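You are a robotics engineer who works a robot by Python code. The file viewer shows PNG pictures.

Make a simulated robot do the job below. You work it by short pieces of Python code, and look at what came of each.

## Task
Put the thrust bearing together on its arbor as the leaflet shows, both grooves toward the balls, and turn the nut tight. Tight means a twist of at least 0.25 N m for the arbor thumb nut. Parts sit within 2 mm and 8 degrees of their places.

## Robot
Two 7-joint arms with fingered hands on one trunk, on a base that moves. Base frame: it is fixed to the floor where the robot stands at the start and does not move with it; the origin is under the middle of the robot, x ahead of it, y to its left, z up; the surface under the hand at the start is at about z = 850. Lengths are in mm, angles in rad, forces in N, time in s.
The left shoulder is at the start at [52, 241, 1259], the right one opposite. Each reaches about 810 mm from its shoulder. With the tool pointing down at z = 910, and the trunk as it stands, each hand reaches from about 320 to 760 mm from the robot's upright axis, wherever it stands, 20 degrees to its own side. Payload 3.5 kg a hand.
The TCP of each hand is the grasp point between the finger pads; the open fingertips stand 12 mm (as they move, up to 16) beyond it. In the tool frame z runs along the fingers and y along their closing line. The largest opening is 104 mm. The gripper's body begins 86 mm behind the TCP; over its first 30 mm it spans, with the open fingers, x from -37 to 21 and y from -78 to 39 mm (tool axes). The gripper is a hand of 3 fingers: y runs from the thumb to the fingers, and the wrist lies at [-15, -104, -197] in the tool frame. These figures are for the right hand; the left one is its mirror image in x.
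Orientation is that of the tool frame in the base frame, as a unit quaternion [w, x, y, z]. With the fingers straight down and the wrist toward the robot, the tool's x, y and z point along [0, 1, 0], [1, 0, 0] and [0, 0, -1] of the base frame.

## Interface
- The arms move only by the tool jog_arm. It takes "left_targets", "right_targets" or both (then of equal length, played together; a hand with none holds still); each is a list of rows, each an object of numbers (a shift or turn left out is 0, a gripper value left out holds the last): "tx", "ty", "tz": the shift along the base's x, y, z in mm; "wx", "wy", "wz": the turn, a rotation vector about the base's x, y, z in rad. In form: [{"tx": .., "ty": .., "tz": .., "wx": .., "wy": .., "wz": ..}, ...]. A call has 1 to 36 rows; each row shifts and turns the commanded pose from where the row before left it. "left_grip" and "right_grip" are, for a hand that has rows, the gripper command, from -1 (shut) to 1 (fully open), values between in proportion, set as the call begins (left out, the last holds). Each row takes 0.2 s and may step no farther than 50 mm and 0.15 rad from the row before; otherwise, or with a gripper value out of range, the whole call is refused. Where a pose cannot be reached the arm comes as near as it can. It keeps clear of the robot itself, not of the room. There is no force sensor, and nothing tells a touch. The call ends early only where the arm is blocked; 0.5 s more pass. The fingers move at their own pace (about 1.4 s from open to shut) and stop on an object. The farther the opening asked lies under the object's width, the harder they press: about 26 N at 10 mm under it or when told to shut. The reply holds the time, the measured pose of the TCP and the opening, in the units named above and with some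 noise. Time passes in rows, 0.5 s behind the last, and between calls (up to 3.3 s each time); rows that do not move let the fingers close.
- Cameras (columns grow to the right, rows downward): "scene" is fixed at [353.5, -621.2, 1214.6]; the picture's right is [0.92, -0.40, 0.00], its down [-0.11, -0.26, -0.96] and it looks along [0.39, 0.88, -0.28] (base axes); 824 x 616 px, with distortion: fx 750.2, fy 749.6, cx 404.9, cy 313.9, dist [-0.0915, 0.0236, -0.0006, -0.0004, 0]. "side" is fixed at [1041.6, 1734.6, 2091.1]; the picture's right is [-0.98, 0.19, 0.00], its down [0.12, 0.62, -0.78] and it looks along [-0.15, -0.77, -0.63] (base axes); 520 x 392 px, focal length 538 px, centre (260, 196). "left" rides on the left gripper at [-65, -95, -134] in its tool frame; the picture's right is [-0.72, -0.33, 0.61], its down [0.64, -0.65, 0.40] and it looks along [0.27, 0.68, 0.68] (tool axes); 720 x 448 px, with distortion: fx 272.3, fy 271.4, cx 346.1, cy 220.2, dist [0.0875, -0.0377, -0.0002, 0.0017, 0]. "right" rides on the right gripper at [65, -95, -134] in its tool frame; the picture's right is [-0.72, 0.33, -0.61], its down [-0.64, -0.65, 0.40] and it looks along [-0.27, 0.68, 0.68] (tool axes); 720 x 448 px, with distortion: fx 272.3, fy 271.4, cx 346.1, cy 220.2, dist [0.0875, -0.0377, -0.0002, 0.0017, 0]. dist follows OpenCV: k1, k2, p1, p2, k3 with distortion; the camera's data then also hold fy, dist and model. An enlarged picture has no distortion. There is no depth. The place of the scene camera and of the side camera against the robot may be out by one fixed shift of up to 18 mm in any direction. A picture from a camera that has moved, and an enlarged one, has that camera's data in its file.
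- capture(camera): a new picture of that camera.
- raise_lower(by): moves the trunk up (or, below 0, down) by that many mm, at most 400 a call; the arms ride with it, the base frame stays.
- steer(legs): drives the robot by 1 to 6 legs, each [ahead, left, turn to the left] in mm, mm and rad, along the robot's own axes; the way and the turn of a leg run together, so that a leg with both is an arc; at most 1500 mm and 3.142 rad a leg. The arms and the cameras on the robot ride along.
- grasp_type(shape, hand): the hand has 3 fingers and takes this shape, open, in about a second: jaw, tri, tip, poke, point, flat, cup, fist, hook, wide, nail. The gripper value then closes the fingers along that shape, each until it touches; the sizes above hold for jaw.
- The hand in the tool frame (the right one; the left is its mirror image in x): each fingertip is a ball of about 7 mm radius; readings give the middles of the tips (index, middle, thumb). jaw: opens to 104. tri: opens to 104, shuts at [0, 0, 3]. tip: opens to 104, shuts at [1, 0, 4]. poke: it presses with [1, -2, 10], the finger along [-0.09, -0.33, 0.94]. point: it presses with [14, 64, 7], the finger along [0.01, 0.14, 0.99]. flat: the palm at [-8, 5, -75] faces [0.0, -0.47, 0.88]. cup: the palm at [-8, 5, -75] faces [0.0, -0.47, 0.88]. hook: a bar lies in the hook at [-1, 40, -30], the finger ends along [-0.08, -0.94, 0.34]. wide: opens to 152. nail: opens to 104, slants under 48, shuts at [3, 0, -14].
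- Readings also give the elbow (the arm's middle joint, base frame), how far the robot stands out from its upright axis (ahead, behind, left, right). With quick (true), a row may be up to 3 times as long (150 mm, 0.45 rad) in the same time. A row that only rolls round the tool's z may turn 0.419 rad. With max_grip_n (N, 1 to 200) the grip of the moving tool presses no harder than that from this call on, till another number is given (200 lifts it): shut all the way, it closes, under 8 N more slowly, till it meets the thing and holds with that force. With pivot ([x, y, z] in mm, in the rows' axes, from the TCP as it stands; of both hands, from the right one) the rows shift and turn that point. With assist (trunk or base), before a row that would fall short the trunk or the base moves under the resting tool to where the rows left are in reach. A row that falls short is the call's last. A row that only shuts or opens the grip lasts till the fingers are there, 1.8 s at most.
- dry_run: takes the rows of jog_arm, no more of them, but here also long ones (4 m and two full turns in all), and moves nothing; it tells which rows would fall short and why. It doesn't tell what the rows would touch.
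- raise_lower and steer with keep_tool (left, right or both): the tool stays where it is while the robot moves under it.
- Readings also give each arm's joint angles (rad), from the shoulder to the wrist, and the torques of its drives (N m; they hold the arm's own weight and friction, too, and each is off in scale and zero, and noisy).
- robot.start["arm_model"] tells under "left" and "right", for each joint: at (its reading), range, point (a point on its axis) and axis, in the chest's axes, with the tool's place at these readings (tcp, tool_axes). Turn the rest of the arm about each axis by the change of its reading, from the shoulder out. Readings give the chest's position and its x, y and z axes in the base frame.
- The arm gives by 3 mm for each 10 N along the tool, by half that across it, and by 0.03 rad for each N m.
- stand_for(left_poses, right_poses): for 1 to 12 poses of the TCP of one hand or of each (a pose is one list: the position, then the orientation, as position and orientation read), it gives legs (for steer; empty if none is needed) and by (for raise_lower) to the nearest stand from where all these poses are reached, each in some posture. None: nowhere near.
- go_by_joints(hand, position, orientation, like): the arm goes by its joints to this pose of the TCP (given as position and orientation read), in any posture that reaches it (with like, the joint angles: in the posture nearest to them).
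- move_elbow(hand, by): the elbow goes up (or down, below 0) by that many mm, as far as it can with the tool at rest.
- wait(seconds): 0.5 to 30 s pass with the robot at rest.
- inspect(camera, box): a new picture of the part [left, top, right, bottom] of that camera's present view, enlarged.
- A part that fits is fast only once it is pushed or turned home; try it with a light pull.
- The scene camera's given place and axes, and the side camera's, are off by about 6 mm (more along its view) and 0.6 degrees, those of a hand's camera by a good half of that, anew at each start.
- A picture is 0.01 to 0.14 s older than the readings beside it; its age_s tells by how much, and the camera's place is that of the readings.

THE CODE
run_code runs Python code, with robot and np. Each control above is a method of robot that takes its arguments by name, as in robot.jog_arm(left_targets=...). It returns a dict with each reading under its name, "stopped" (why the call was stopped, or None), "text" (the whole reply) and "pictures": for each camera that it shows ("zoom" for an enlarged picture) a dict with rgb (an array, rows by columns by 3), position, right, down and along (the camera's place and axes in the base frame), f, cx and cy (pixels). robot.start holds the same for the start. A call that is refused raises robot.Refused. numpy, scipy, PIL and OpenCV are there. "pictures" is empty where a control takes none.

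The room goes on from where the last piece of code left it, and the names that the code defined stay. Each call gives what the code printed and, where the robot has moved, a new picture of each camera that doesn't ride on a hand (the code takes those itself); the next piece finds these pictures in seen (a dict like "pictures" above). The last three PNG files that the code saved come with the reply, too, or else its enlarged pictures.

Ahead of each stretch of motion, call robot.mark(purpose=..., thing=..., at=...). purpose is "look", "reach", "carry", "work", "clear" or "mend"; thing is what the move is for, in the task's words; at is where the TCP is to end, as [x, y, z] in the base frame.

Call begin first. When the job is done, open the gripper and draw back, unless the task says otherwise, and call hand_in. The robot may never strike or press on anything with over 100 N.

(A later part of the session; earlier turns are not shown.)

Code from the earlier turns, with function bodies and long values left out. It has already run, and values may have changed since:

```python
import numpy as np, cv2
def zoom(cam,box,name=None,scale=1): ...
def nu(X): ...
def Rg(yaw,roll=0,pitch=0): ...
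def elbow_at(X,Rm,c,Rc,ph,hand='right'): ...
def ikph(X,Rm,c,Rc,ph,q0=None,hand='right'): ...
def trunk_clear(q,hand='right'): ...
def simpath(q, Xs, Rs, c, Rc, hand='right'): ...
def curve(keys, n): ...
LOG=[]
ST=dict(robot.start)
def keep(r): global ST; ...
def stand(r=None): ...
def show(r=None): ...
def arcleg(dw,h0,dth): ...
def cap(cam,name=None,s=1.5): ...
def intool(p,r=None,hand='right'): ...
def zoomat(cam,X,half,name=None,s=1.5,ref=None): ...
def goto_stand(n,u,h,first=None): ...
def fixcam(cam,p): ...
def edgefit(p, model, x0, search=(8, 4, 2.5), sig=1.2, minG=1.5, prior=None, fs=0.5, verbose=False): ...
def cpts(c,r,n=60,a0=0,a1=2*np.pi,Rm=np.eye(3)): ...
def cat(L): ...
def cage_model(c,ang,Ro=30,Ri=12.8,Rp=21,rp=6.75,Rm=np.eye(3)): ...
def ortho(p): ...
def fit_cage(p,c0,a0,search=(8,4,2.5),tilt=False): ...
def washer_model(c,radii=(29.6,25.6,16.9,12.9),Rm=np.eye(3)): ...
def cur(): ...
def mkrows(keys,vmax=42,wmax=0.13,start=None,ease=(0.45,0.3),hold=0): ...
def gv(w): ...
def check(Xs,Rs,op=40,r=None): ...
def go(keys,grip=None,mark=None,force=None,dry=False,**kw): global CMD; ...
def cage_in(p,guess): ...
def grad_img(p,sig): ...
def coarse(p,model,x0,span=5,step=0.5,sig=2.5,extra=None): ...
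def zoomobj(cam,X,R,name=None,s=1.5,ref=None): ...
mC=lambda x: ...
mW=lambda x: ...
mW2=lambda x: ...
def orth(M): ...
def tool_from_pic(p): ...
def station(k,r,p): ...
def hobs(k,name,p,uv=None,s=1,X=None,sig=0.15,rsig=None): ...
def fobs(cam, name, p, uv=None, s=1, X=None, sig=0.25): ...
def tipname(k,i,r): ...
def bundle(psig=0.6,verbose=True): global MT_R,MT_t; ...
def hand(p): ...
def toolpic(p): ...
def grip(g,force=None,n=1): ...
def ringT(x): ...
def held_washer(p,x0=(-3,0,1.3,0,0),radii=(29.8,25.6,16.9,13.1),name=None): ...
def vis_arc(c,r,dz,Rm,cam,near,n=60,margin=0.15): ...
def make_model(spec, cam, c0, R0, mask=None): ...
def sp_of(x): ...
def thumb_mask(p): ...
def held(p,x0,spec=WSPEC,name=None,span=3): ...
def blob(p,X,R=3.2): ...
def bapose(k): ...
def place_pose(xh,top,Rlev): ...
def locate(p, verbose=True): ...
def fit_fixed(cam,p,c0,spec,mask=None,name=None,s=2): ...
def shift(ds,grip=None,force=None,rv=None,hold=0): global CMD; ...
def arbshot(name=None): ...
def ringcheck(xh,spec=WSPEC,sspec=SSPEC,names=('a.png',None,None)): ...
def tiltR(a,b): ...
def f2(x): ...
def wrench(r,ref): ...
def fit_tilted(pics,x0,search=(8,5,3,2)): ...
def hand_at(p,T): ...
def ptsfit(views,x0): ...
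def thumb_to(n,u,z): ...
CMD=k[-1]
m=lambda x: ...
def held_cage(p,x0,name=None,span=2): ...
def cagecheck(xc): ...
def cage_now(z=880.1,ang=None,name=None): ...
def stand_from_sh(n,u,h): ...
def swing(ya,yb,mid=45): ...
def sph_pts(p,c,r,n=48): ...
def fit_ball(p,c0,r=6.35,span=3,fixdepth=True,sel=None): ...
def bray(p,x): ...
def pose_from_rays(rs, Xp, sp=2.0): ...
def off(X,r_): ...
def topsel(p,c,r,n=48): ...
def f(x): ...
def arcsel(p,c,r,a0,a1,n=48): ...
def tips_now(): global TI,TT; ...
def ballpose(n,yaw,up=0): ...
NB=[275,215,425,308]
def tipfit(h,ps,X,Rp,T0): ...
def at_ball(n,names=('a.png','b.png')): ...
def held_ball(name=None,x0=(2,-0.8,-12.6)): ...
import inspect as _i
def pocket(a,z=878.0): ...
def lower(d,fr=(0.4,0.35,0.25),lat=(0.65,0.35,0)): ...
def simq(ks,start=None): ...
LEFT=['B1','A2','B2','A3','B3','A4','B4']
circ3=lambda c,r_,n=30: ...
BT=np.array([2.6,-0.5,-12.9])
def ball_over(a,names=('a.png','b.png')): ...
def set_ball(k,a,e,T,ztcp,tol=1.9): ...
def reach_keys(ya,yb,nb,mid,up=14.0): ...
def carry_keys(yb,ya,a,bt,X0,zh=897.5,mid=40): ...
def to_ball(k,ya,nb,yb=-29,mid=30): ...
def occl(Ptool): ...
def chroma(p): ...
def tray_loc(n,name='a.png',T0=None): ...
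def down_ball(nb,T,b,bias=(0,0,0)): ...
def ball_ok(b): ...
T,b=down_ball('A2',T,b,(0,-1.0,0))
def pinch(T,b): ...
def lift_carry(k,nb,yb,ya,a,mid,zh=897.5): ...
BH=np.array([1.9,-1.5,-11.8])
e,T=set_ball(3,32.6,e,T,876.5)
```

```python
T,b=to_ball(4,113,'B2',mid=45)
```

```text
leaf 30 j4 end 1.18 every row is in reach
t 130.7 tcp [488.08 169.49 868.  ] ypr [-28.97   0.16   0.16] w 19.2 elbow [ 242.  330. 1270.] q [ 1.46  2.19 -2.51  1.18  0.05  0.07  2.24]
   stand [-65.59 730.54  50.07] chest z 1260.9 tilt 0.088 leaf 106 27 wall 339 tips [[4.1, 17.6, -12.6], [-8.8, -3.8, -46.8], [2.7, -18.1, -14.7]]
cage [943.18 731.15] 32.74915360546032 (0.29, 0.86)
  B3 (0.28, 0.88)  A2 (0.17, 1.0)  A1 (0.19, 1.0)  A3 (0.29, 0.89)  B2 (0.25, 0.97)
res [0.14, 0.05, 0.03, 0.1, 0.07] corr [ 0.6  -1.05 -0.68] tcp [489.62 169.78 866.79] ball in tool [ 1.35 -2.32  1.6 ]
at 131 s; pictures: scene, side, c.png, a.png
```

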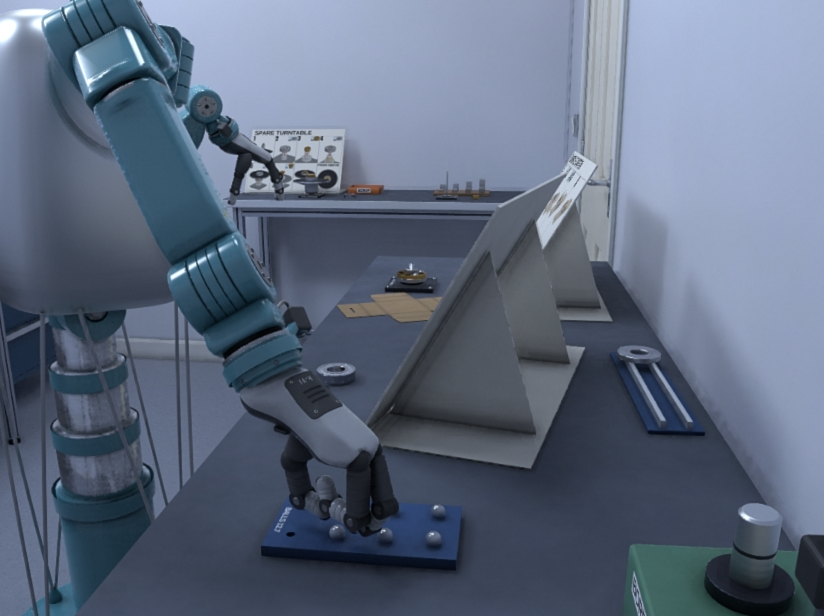

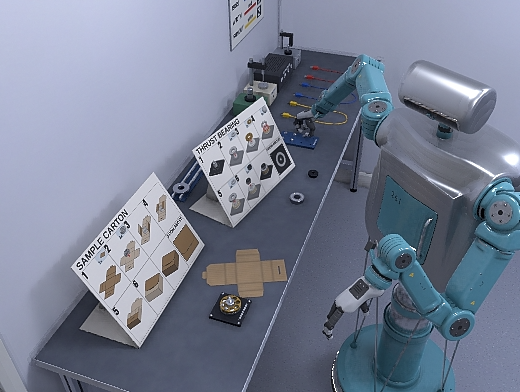

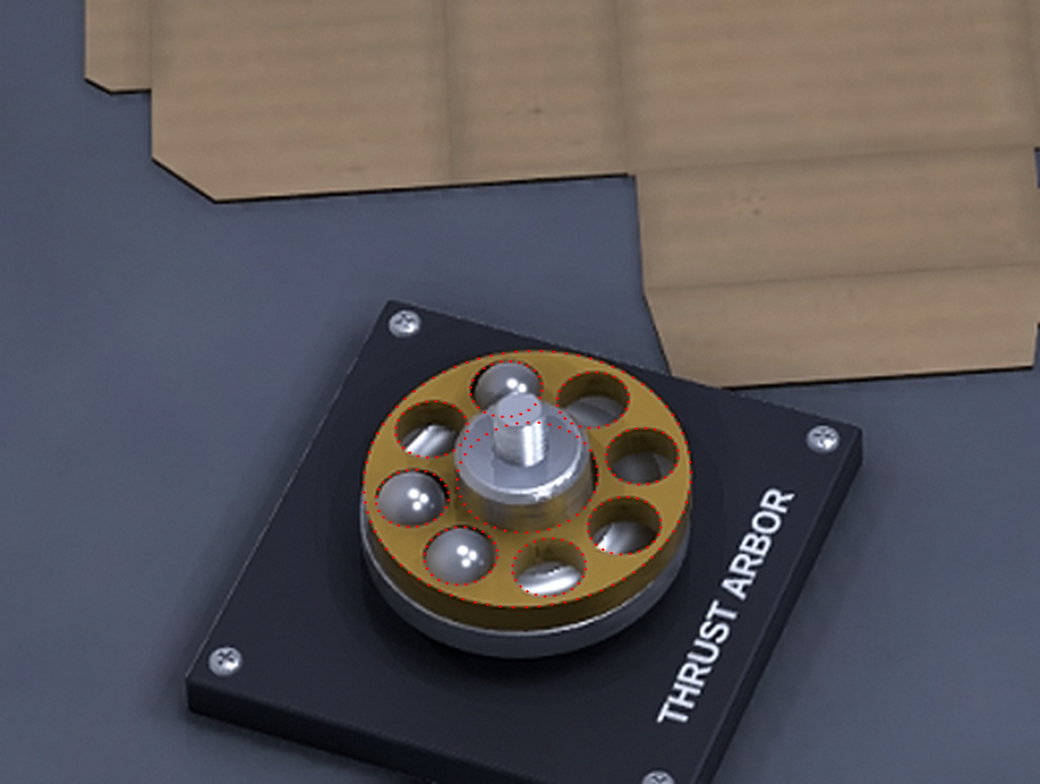

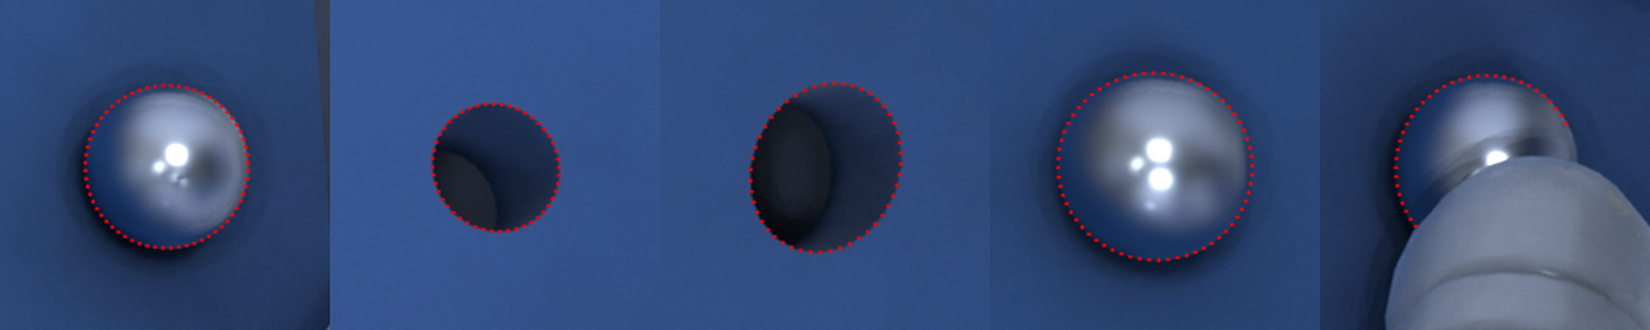

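```python
BT=np.array([2.5,-1.0,-12.8]);BH=np.array([2.2,-1.2,-11.7])
T,b=down_ball('B2',T,b)
if ball_ok(b):
    pinch(T,b)
    if lift_carry(4,'B2',-29,117,-147.4,45): e,T,xb=ball_over(-147.4)
```

```text
d [ -1.66   0.66 -14.3 ]
t 131.6 tcp [486.83 168.86 853.8 ] ypr [-28.86   0.24   0.09] w 19.2 elbow [ 245.  330. 1253.] q [ 1.53  2.19 -2.56  1.14  0.04  0.07  2.22]
   stand [-65.59 730.54  50.07] chest z 1260.9 tilt 0.088 leaf 105 27 wall 340 tips [[4.1, 17.6, -12.6], [-8.8, -3.8, -46.8], [2.7, -18.1, -14.7]]
dtau [ 0.76 -1.   -0.82 -0.04  0.09  0.13 -0.02]
  B3 (0.25, 0.94)  A2 (0.15, 1.0)  A1 (0.2, 1.0)  A3 (0.35, 0.94)  B2 (0.32, 0.97)
res [0.21, 0.06, 0.13, 0.03, 0.05] corr [ 0.61 -0.89  0.65] tcp [487.97 168.21 853.78] ball in tool [  3.56  -1.71 -11.41]
at 132 s; pictures: scene, side, a.png
```

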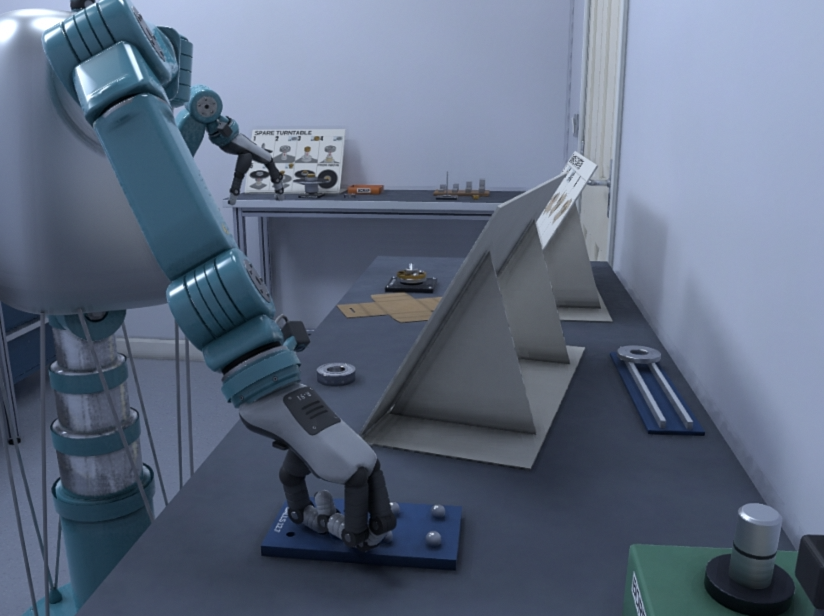

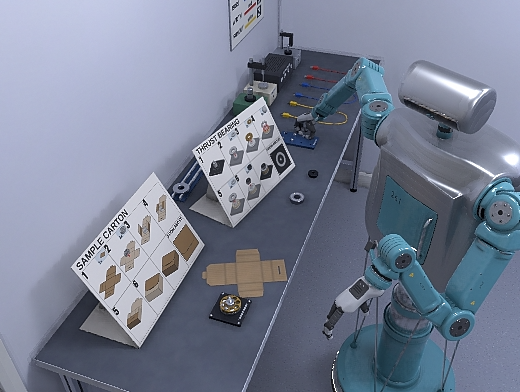

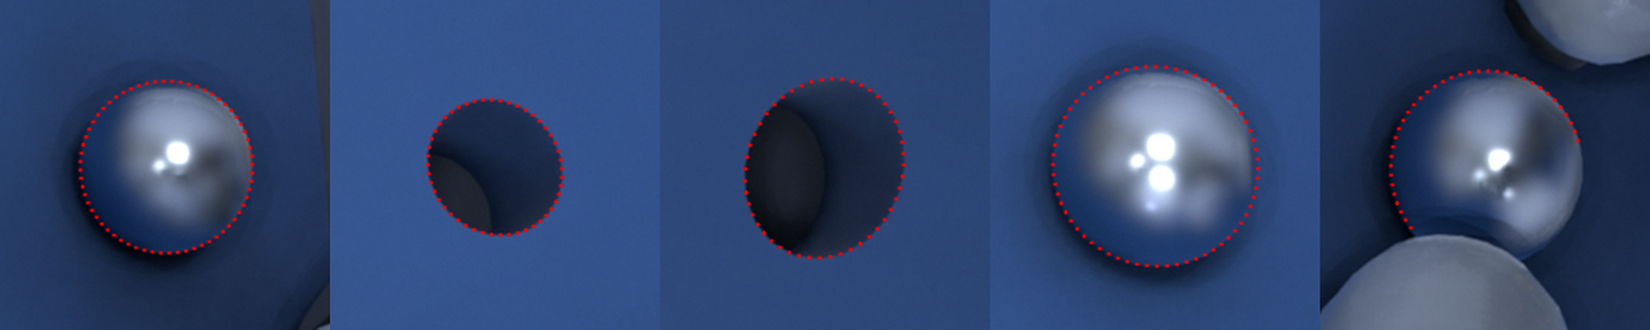

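```python
def touch_down(nb,T,b,gain=1.3):
    d=T[1]@(b-BT);d[:2]*=gain;print('d',d);ref=ST
    r=shift([np.r_[d[:2],0.3*d[2]],[0,0,0.7*d[2]]]);print('dtau',wrench(r,ref)[1])
    return tray_loc(nb,None)
T,b=touch_down('B2',T,b)
if ball_ok(b):
    pinch(T,b)
    if lift_carry(4,'B2',-29,117,-147.4,45): e,T,xb=ball_over(-147.4)
```

```text
d [ 0.73  1.5  -1.38]
t 132.2 tcp [487.59 170.71 854.1 ] ypr [-28.97   0.08   0.08] w 19.3 elbow [ 245.  330. 1253.] q [ 1.53  2.19 -2.56  1.15  0.04  0.06  2.22]
   stand [-65.59 730.54  50.07] chest z 1261.0 tilt 0.088 leaf 103 27 wall 340 tips [[3.3, 17.2, -14.3], [-8.8, -3.8, -46.8], [2.7, -18.1, -14.7]]
dtau [-0.49  0.66  0.24  0.7  -0.15  0.23 -0.02]
  B3 (0.21, 0.91)  A2 (0.15, 1.0)  A1 (0.22, 1.0)  A3 (0.24, 0.92)  B2 (0.3, 1.0)
res [0.09, 0.04, 0.05, 0.11, 0.09] corr [ 0.65 -1.23  0.11] tcp [488.9  169.63 853.28] ball in tool [  1.85  -1.82 -11.92]
at 132 s; pictures: scene, side, 481_zoom.png, 482_zoom.png, 483_zoom.png
```

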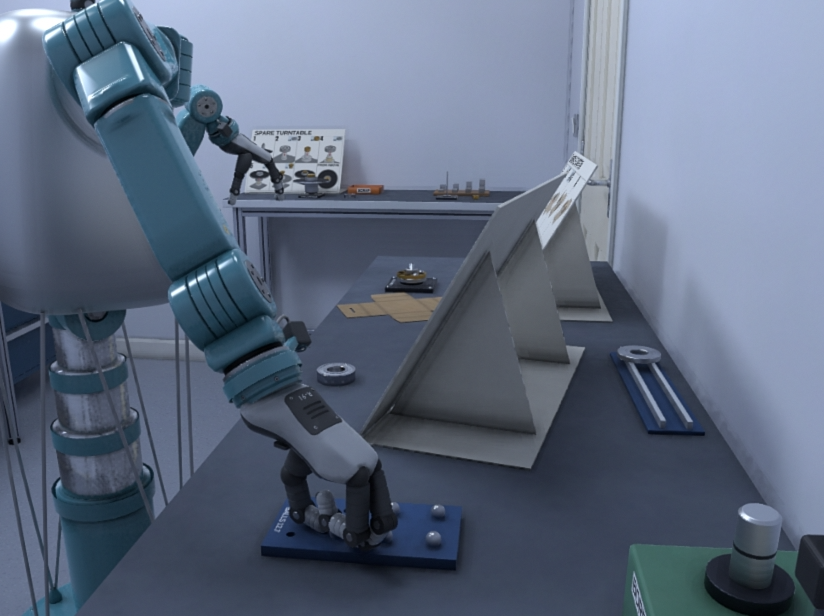

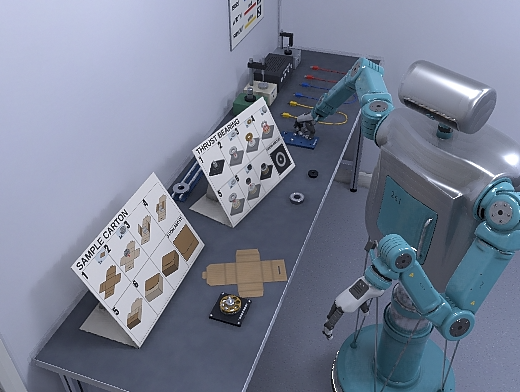

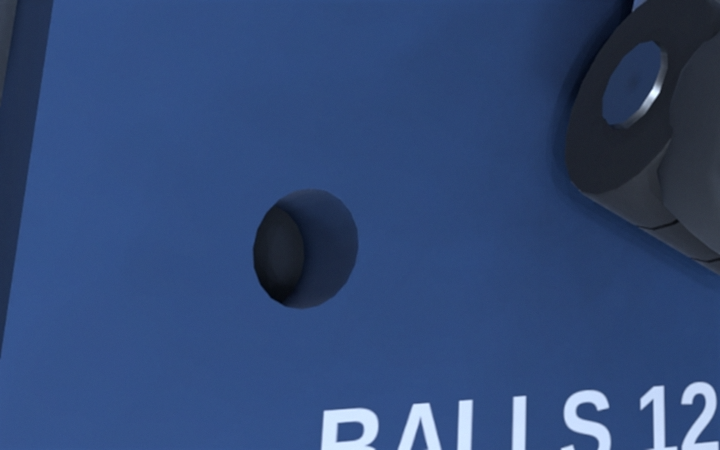

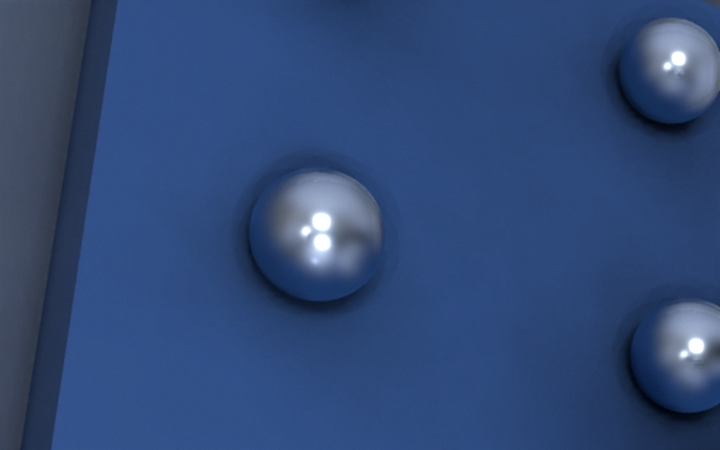

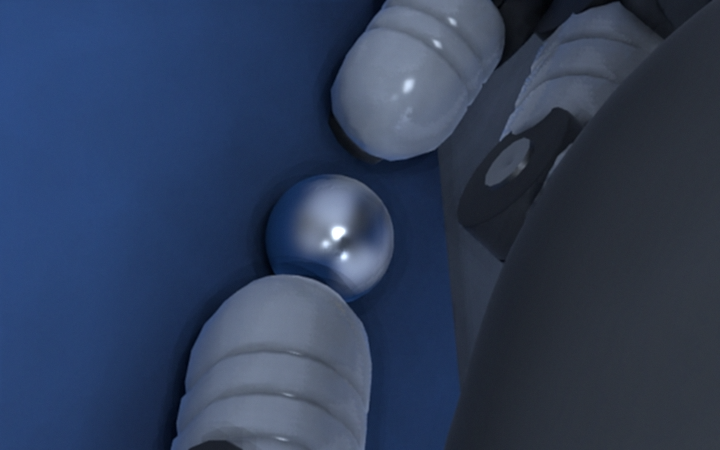

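```python
def pinch(T,b):
    d=T[1]@(b-BT);d[2]=min(d[2],0)
    if np.linalg.norm(d)>0.7: r=shift([d],grip=-1,force=5,hold=4)
    else: r=grip(-1,5)
    print('pinched',held_ball(None,x0=(2.4,-1.3,-12.6)))
def ball_ok(b): return abs(b[0]-BT[0])<1.3 and abs(b[1]-BT[1])<2.2 and b[2]<-11.2
pinch(T,b)
if lift_carry(4,'B2',-29,117,-147.4,45): e,T,xb=ball_over(-147.4)
```

```text
t 133.7 tcp [485.55 169.85 853.3 ] ypr [-28.86   0.24   0.09] w 9.0 elbow [ 239.  328. 1257.] q [ 1.53  2.19 -2.56  1.15  0.04  0.06  2.22]
   stand [-65.59 730.54  50.07] chest z 1260.9 tilt 0.088 leaf 103 27 wall 340 tips [[2.6, 10.6, -13.0], [-7.3, -2.7, -52.4], [3.6, -12.3, -15.7]]
pinched (array([  2.43,  -0.71, -12.43]), (0.43, 0.83))
t 134.5 tcp [485.17 170.09 863.8 ] ypr [-28.97   0.24   0.25] w 8.4 elbow [ 240.  326. 1266.] q [ 1.47  2.2  -2.51  1.19  0.05  0.06  2.23]
   stand [-65.64 730.63  50.07] chest z 1260.9 tilt 0.088 leaf 107 27 wall 342 tips [[2.6, 10.6, -13.0], [-8.3, -1.9, -57.9], [3.6, -12.3, -15.7]]
held [  2.81  -1.72 -12.6 ] (0.28, 0.62)
t 139.7 tcp [ 421.42 1102.24  886.1 ] ypr [117.09   0.11  -0.2 ] w 6.5 elbow [ 367.  762. 1104.] q [ 1.03  0.31 -0.78  0.91  1.27 -1.15 -0.93]
   stand [-65.59 730.54  50.07] chest z 1260.8 tilt 0.087 leaf 175 26 wall 352 tips [[4.4, 9.0, -13.9], [-8.3, -3.0, -56.4], [3.0, -13.4, -15.3]]
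screws 3 corr [ 1.09 -0.23  0.28] [-0.    0.01 -0.01] res 0.74
in tool [  1.87  -2.57 -11.36] (0.35, 0.88) ball-pocket n,u,z [  3.89  -1.21 897.4 ] in tool axes [-2.92 -2.84] tcp z 886.0
at 140 s; pictures: scene, side, a.png, b.png
```

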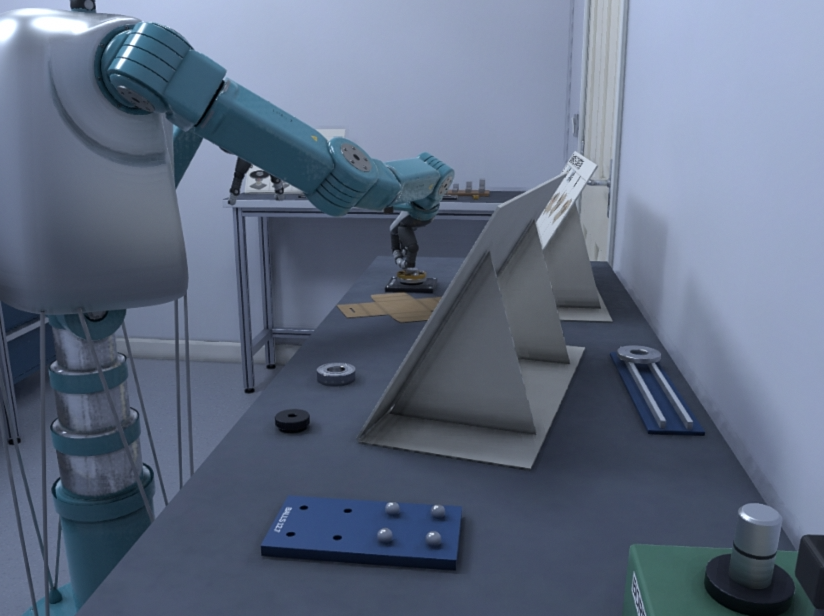

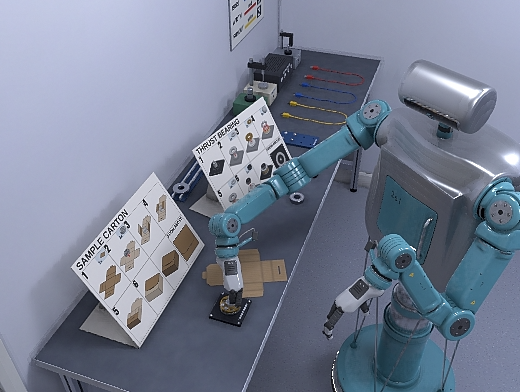

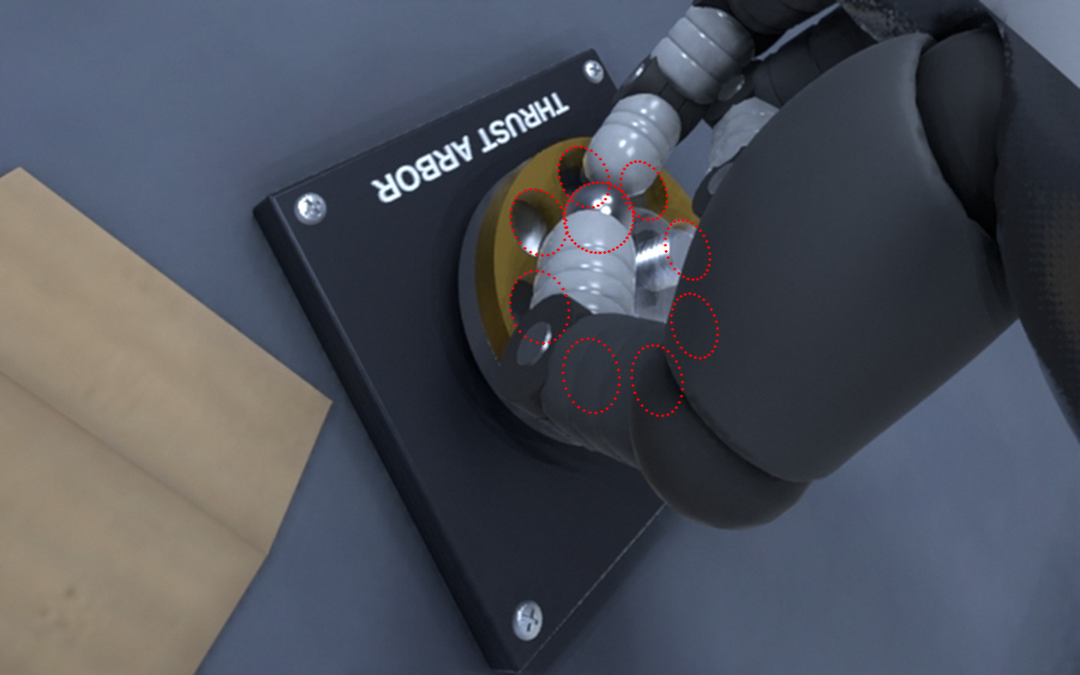

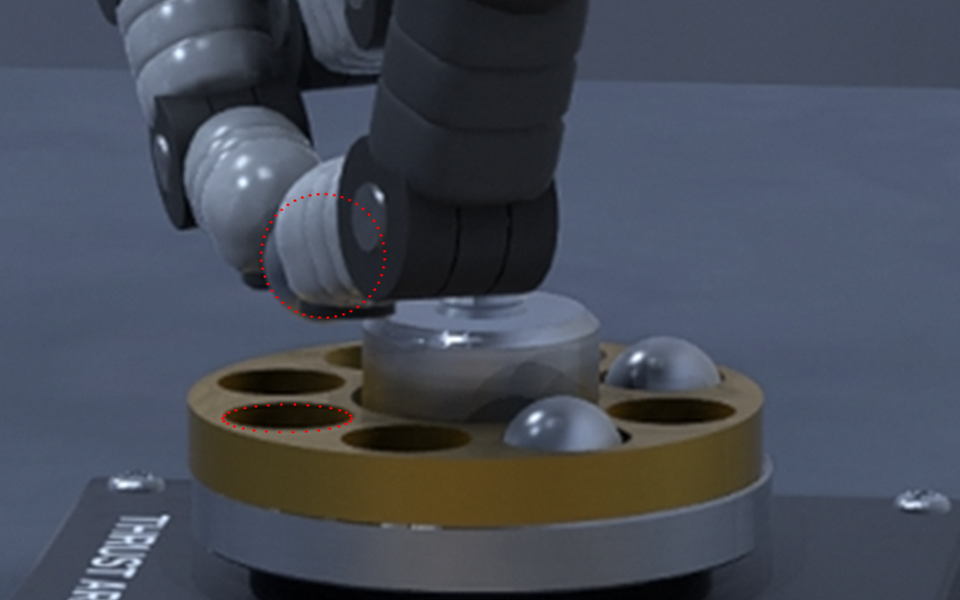

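```python
e,T=set_ball(4,-147.4,e,T,874.5,tol=2.2)
```

```text
t 140.8 tcp [ 418.35 1101.92  874.  ] ypr [116.98   0.11  -0.2 ] w 6.1 elbow [ 361.  763. 1098.] q [ 1.01  0.3  -0.78  0.89  1.26 -1.13 -0.95]
   stand [-65.59 730.54  50.07] chest z 1260.8 tilt 0.087 leaf 175 26 wall 356 tips [[3.5, 9.2, -14.2], [-8.1, -3.8, -54.2], [3.2, -13.2, -13.9]]
dtau [ 0.43 -0.69  0.05 -0.2   0.12 -0.03 -0.07]
screws 3 corr [ 0.66 -0.25  0.47] [ 0.01  0.02 -0.02] res 1.31
in tool [  2.12  -2.63 -11.25] (0.34, 0.67) ball-pocket n,u,z [  0.4   -0.65 885.19] in tool axes [-0.07 -0.77] tcp z 873.9
t 141.9 tcp [ 418.23 1101.74  874.1 ] ypr [116.98   0.46   0.12] w 19.0 elbow [ 360.  764. 1098.] q [ 1.02  0.29 -0.79  0.88  1.26 -1.13 -0.94]
   stand [-65.59 730.54  50.07] chest z 1260.8 tilt 0.087 leaf 175 26 wall 356 tips [[2.0, 17.2, -13.4], [-8.0, -4.2, -48.2], [2.7, -18.0, -14.4]]
at 142 s; pictures: scene, side, a.png, b.png, c.png
```

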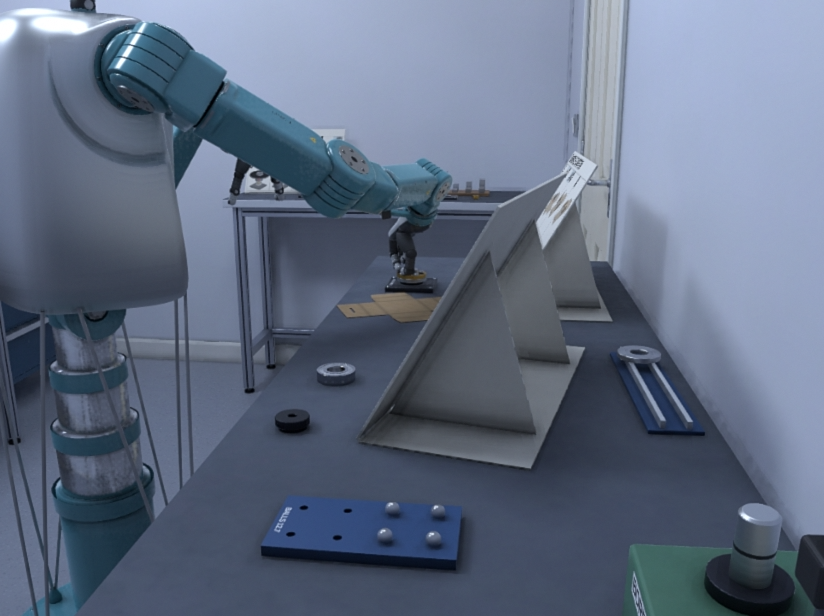

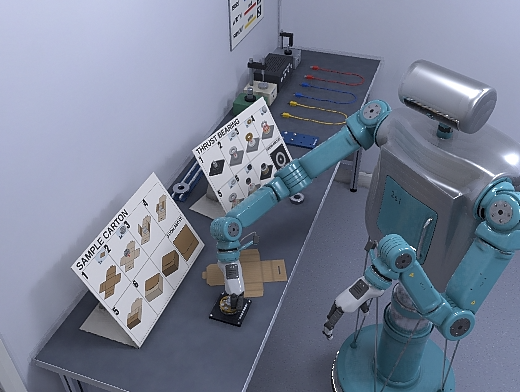

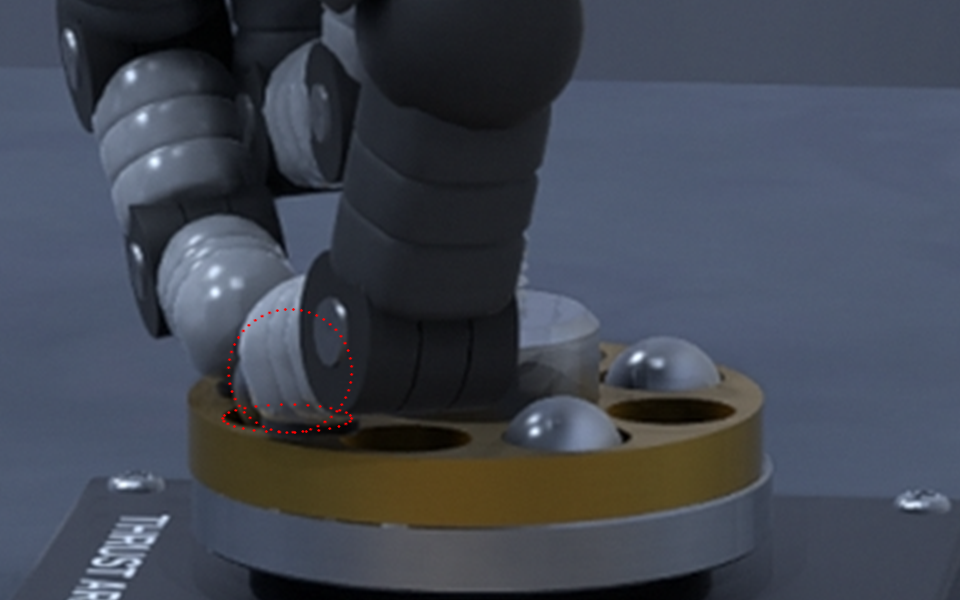

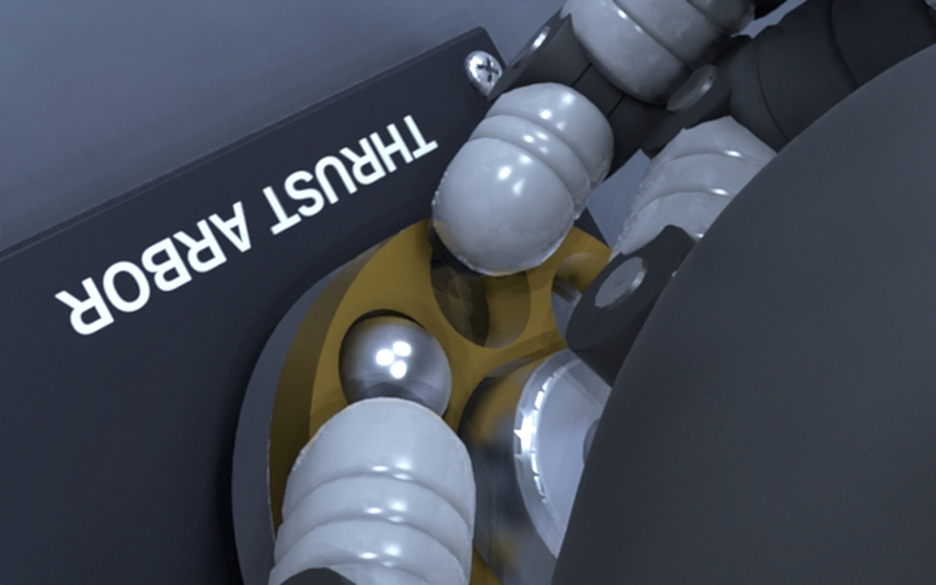

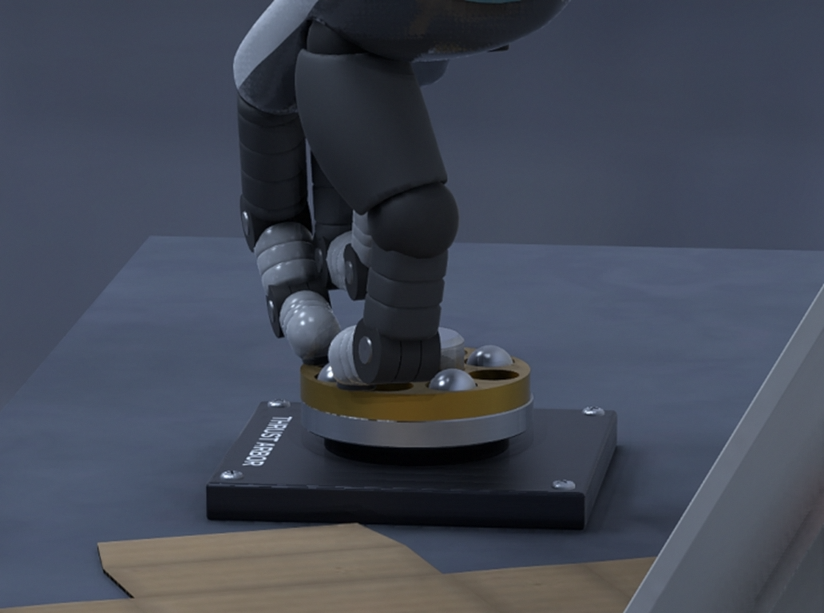

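```python
T,b=to_ball(5,117,'A3',mid=45)
```

```text
leaf 25 j4 end 1.28 every row is in reach
t 147.4 tcp [527.25 211.42 870.3 ] ypr [-28.86   0.4    0.25] w 19.5 elbow [ 282.  346. 1282.] q [ 1.29  2.07 -2.42  1.28  0.07 -0.04  2.38]
   stand [-65.67 730.49  50.07] chest z 1259.7 tilt 0.088 leaf 53 27 wall 301 tips [[2.0, 17.2, -13.4], [-8.1, -2.8, -46.4], [2.7, -17.8, -15.0]]
cage [943.38 731.19] 32.64580752900797 (0.35, 0.86)
  A4 (0.29, 0.92)  A1 (0.45, 0.5)  A3 (0.22, 0.98)
res [0.03, 0.05] corr [ 0.4  -1.39  0.62] tcp [527.77 210.94 870.88] ball in tool [ 4.65 -2.13  5.66]
at 147 s; pictures: scene, side, c.png, a.png
```

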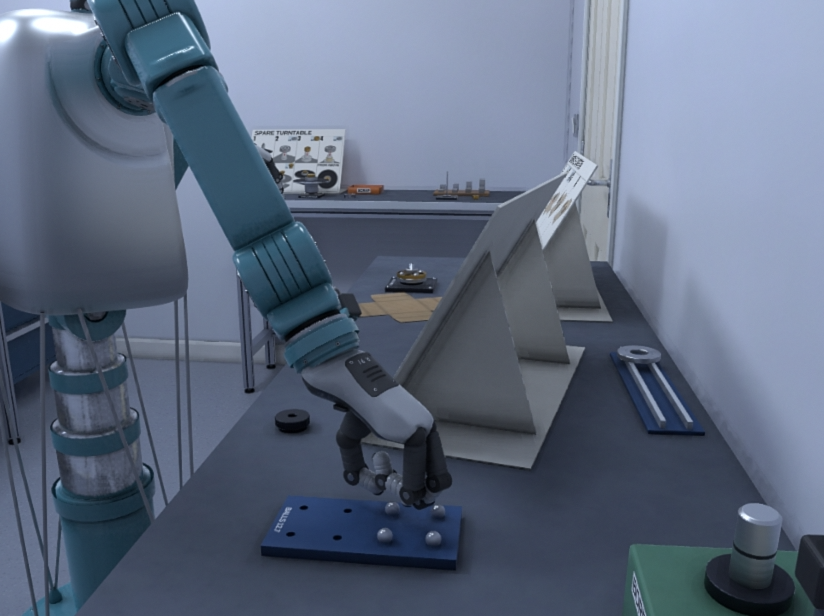

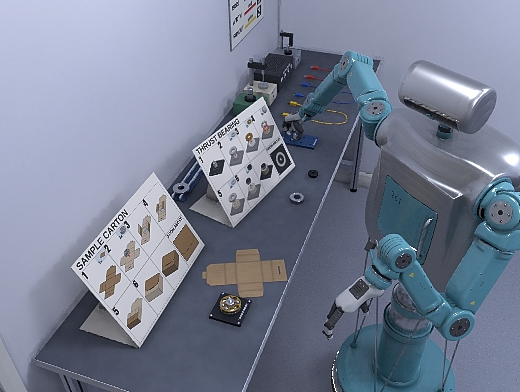

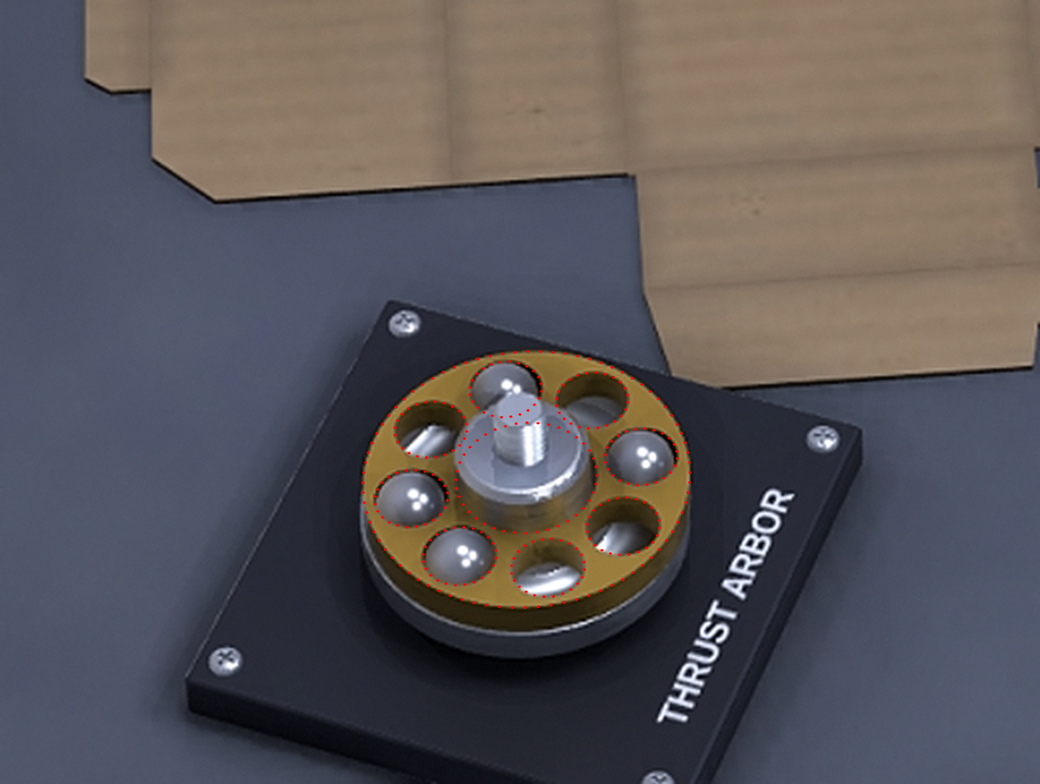

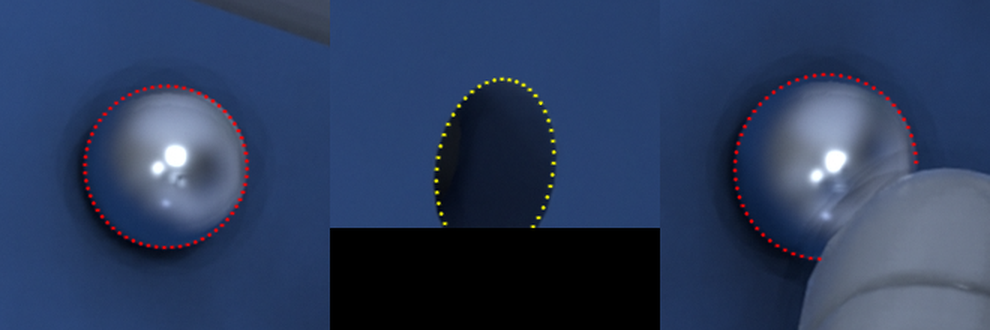

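```python
CXY=np.array([943.38,731.19])
T,b=down_ball('A3',T,b,(0,0,0.2))
if ball_ok(b):
    pinch(T,b)
    if lift_carry(5,'A3',-29,-10,-102.4,25): e,T,xb=ball_over(-102.4)
```

```text
d [  1.18   2.23 -18.55]
t 148.5 tcp [529.3  215.21 852.1 ] ypr [-29.33  -0.     0.16] w 20.2 elbow [ 282.  343. 1265.] q [ 1.4   2.05 -2.5   1.24  0.07 -0.06  2.37]
   stand [-65.64 730.63  50.07] chest z 1260.3 tilt 0.088 leaf 42 27 wall 299 tips [[2.8, 16.8, -13.9], [-8.1, -2.8, -46.4], [2.7, -17.8, -15.0]]
dtau [ 0.27 -1.26 -2.03  1.08 -0.07  0.29 -0.07]
  A4 (0.18, 0.95)  A1 (0.36, 0.44)  A3 (0.14, 1.0)
res [0.03, 0.04] corr [ 0.44 -0.84  1.12] tcp [529.66 215.13 852.66] ball in tool [  0.08  -1.87 -12.57]
Traceback (most recent call last):
  File "code116", line 3, in <module>
    T,b=down_ball('A3',T,b,(0,0,0.2))
        ~~~~~~~~~^^^^^^^^^^^^^^^^^^^^
  File "code107", line 5, in down_ball
    return tray_loc(nb)
  File "code106", line 33, in tray_loc
    if name: Image.fromarray(np.hstack(tiles)).resize((330*len(tiles),330),Image.LANCZOS).save(name)
                             ~~~~~~~~~^^^^^^^
ValueError: all the input array dimensions except for the concatenation axis must match exactly, but along dimension 0, the array at index 0 has size 220 and the array at index 1 has size 213
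at 149 s; pictures: scene, side, 515_zoom.png, 516_zoom.png, 517_zoom.png
```

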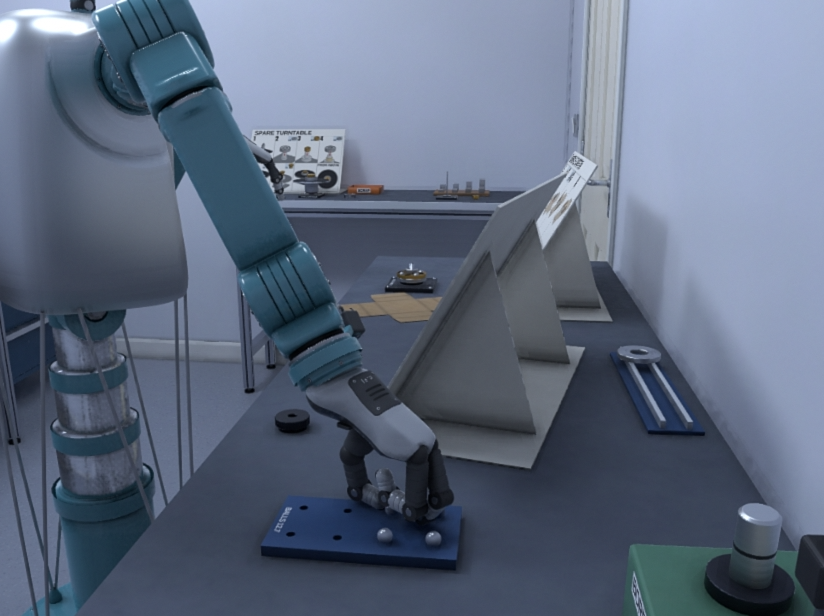

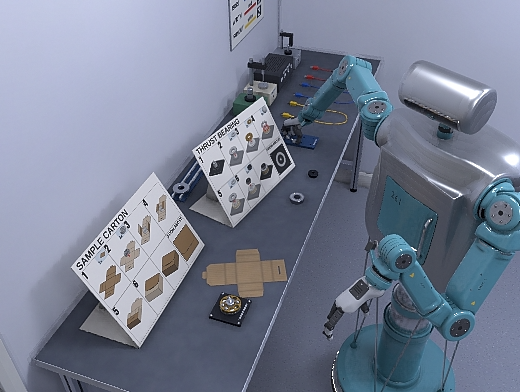

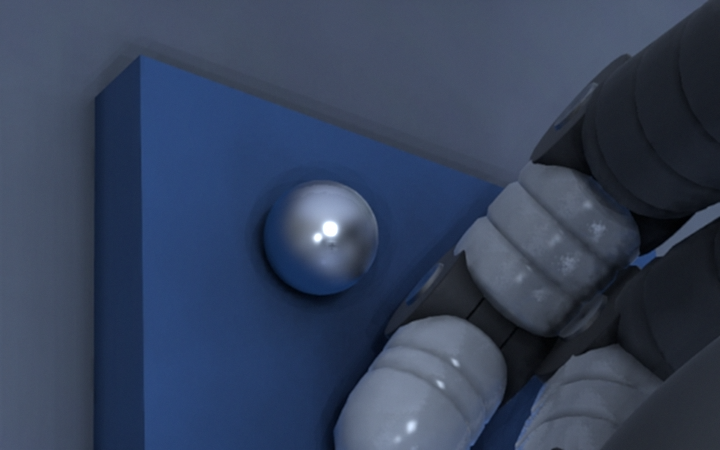

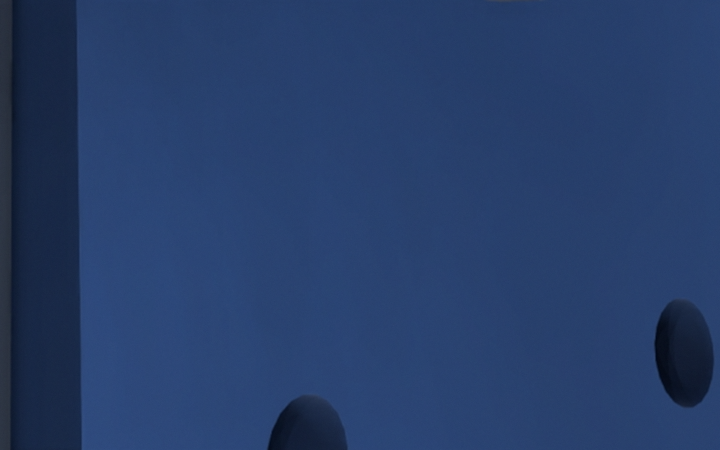

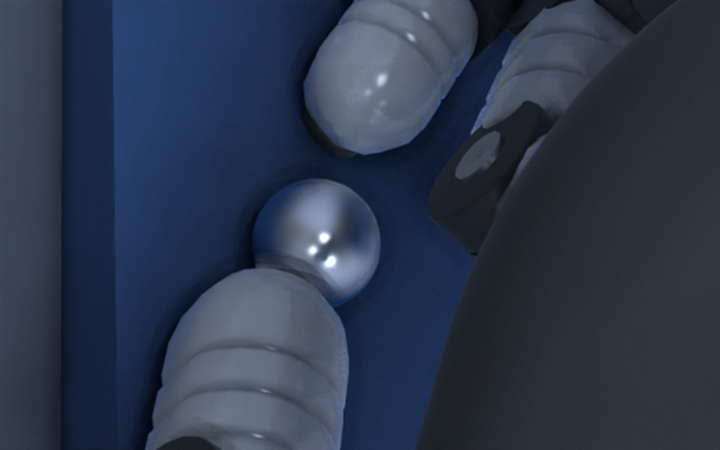

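```python
src=_i.getsource(tray_loc).replace("t_=np.pad(t_,((110,110),(110,110),(0,0)));tiles.append(t_[c[1]:c[1]+220,c[0]:c[0]+220])","c=np.clip(c,0,[W-1,H-1]);t_=np.pad(t_,((110,110),(110,110),(0,0)));tiles.append(t_[c[1]:c[1]+220,c[0]:c[0]+220])").replace("np.linalg.norm(BALL[k]-BALL[n])<100","np.linalg.norm(BALL[k]-BALL[n])<100 and (BALL[k]-BALL[n])@N>-60")
exec(src)
T,b=tray_loc('A3',None)
d=T[1]@(b-BT);d[2]=0;r=shift([d*0.6,d*0.4])
T,b=tray_loc('A3')
if ball_ok(b):
    pinch(T,b)
    if lift_carry(5,'A3',-29,-10,-102.4,25): e,T,xb=ball_over(-102.4)
```

```text
A4 (0.18, 0.95)  A3 (0.15, 1.0)
res [0.03, 0.04] corr [ 0.45 -0.87  1.09] tcp [529.68 215.11 852.63] ball in tool [  0.08  -1.9  -12.6 ]
t 149.2 tcp [529.51 214.86 852.2 ] ypr [-29.33  -0.     0.16] w 19.9 elbow [ 281.  343. 1266.] q [ 1.41  2.05 -2.51  1.24  0.06 -0.06  2.36]
   stand [-65.64 730.63  50.07] chest z 1260.3 tilt 0.088 leaf 44 27 wall 299 tips [[3.7, 15.3, -14.6], [-8.1, -2.8, -46.4], [2.7, -17.8, -15.0]]
  A4 (0.21, 0.95)  A3 (0.21, 1.0)
res [0.05, 0.06] corr [ 0.46 -0.67  0.47] tcp [529.8  214.95 852.95] ball in tool [  0.16  -2.03 -12.29]
at 149 s; pictures: scene, side, a.png
```

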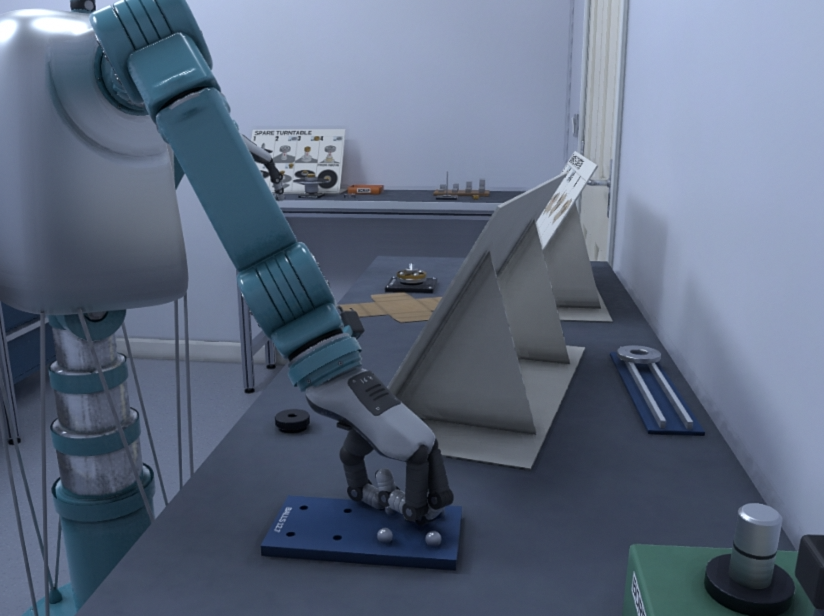

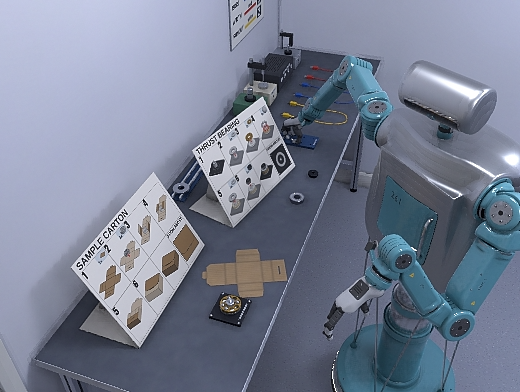

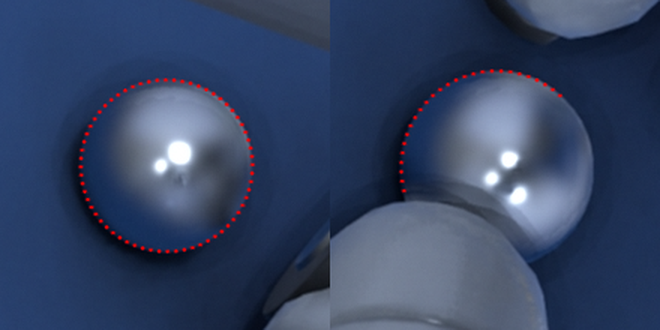

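```python
for L in LOG[-3:]: print(L['right_joint torques'])
print(nu(CMD[0]))
d=T[1]@(b-BT)*0.85;d[2]=0.5;r=shift([d*[0.5,0.5,1],d*[0.5,0.5,0]]);print(r['right_joint torques'])
T,b=tray_loc('A3')
```

```text
[-3.94, 4.43, 3.49, -2.03, -0.05, -0.58, -0.02]
[-3.67, 3.17, 1.46, -0.95, -0.12, -0.29, -0.09]
[-4.0, 3.91, -0.09, -1.09, -0.17, -0.29, -0.14]
[525.66 214.26 847.89]
t 150.1 tcp [526.88 213.42 852.  ] ypr [-29.11  -0.08   0.08] w 19.5 elbow [ 277.  341. 1268.] q [ 1.41  2.06 -2.5   1.24  0.06 -0.06  2.36]
   stand [-65.59 730.54  50.07] chest z 1260.3 tilt 0.088 leaf 46 27 wall 301 tips [[1.6, 16.8, -14.2], [-8.1, -2.8, -46.4], [1.7, -18.1, -15.1]]
[-4.48, 3.89, -0.92, -1.26, -0.12, -0.15, -0.16]
  A4 (0.22, 0.95)  A3 (0.32, 1.0)
res [0.06, 0.07] corr [ 0.51 -0.78  0.75] tcp [527.85 213.85 853.33] ball in tool [  2.12  -0.87 -11.9 ]
at 150 s; pictures: scene, side, a.png
```

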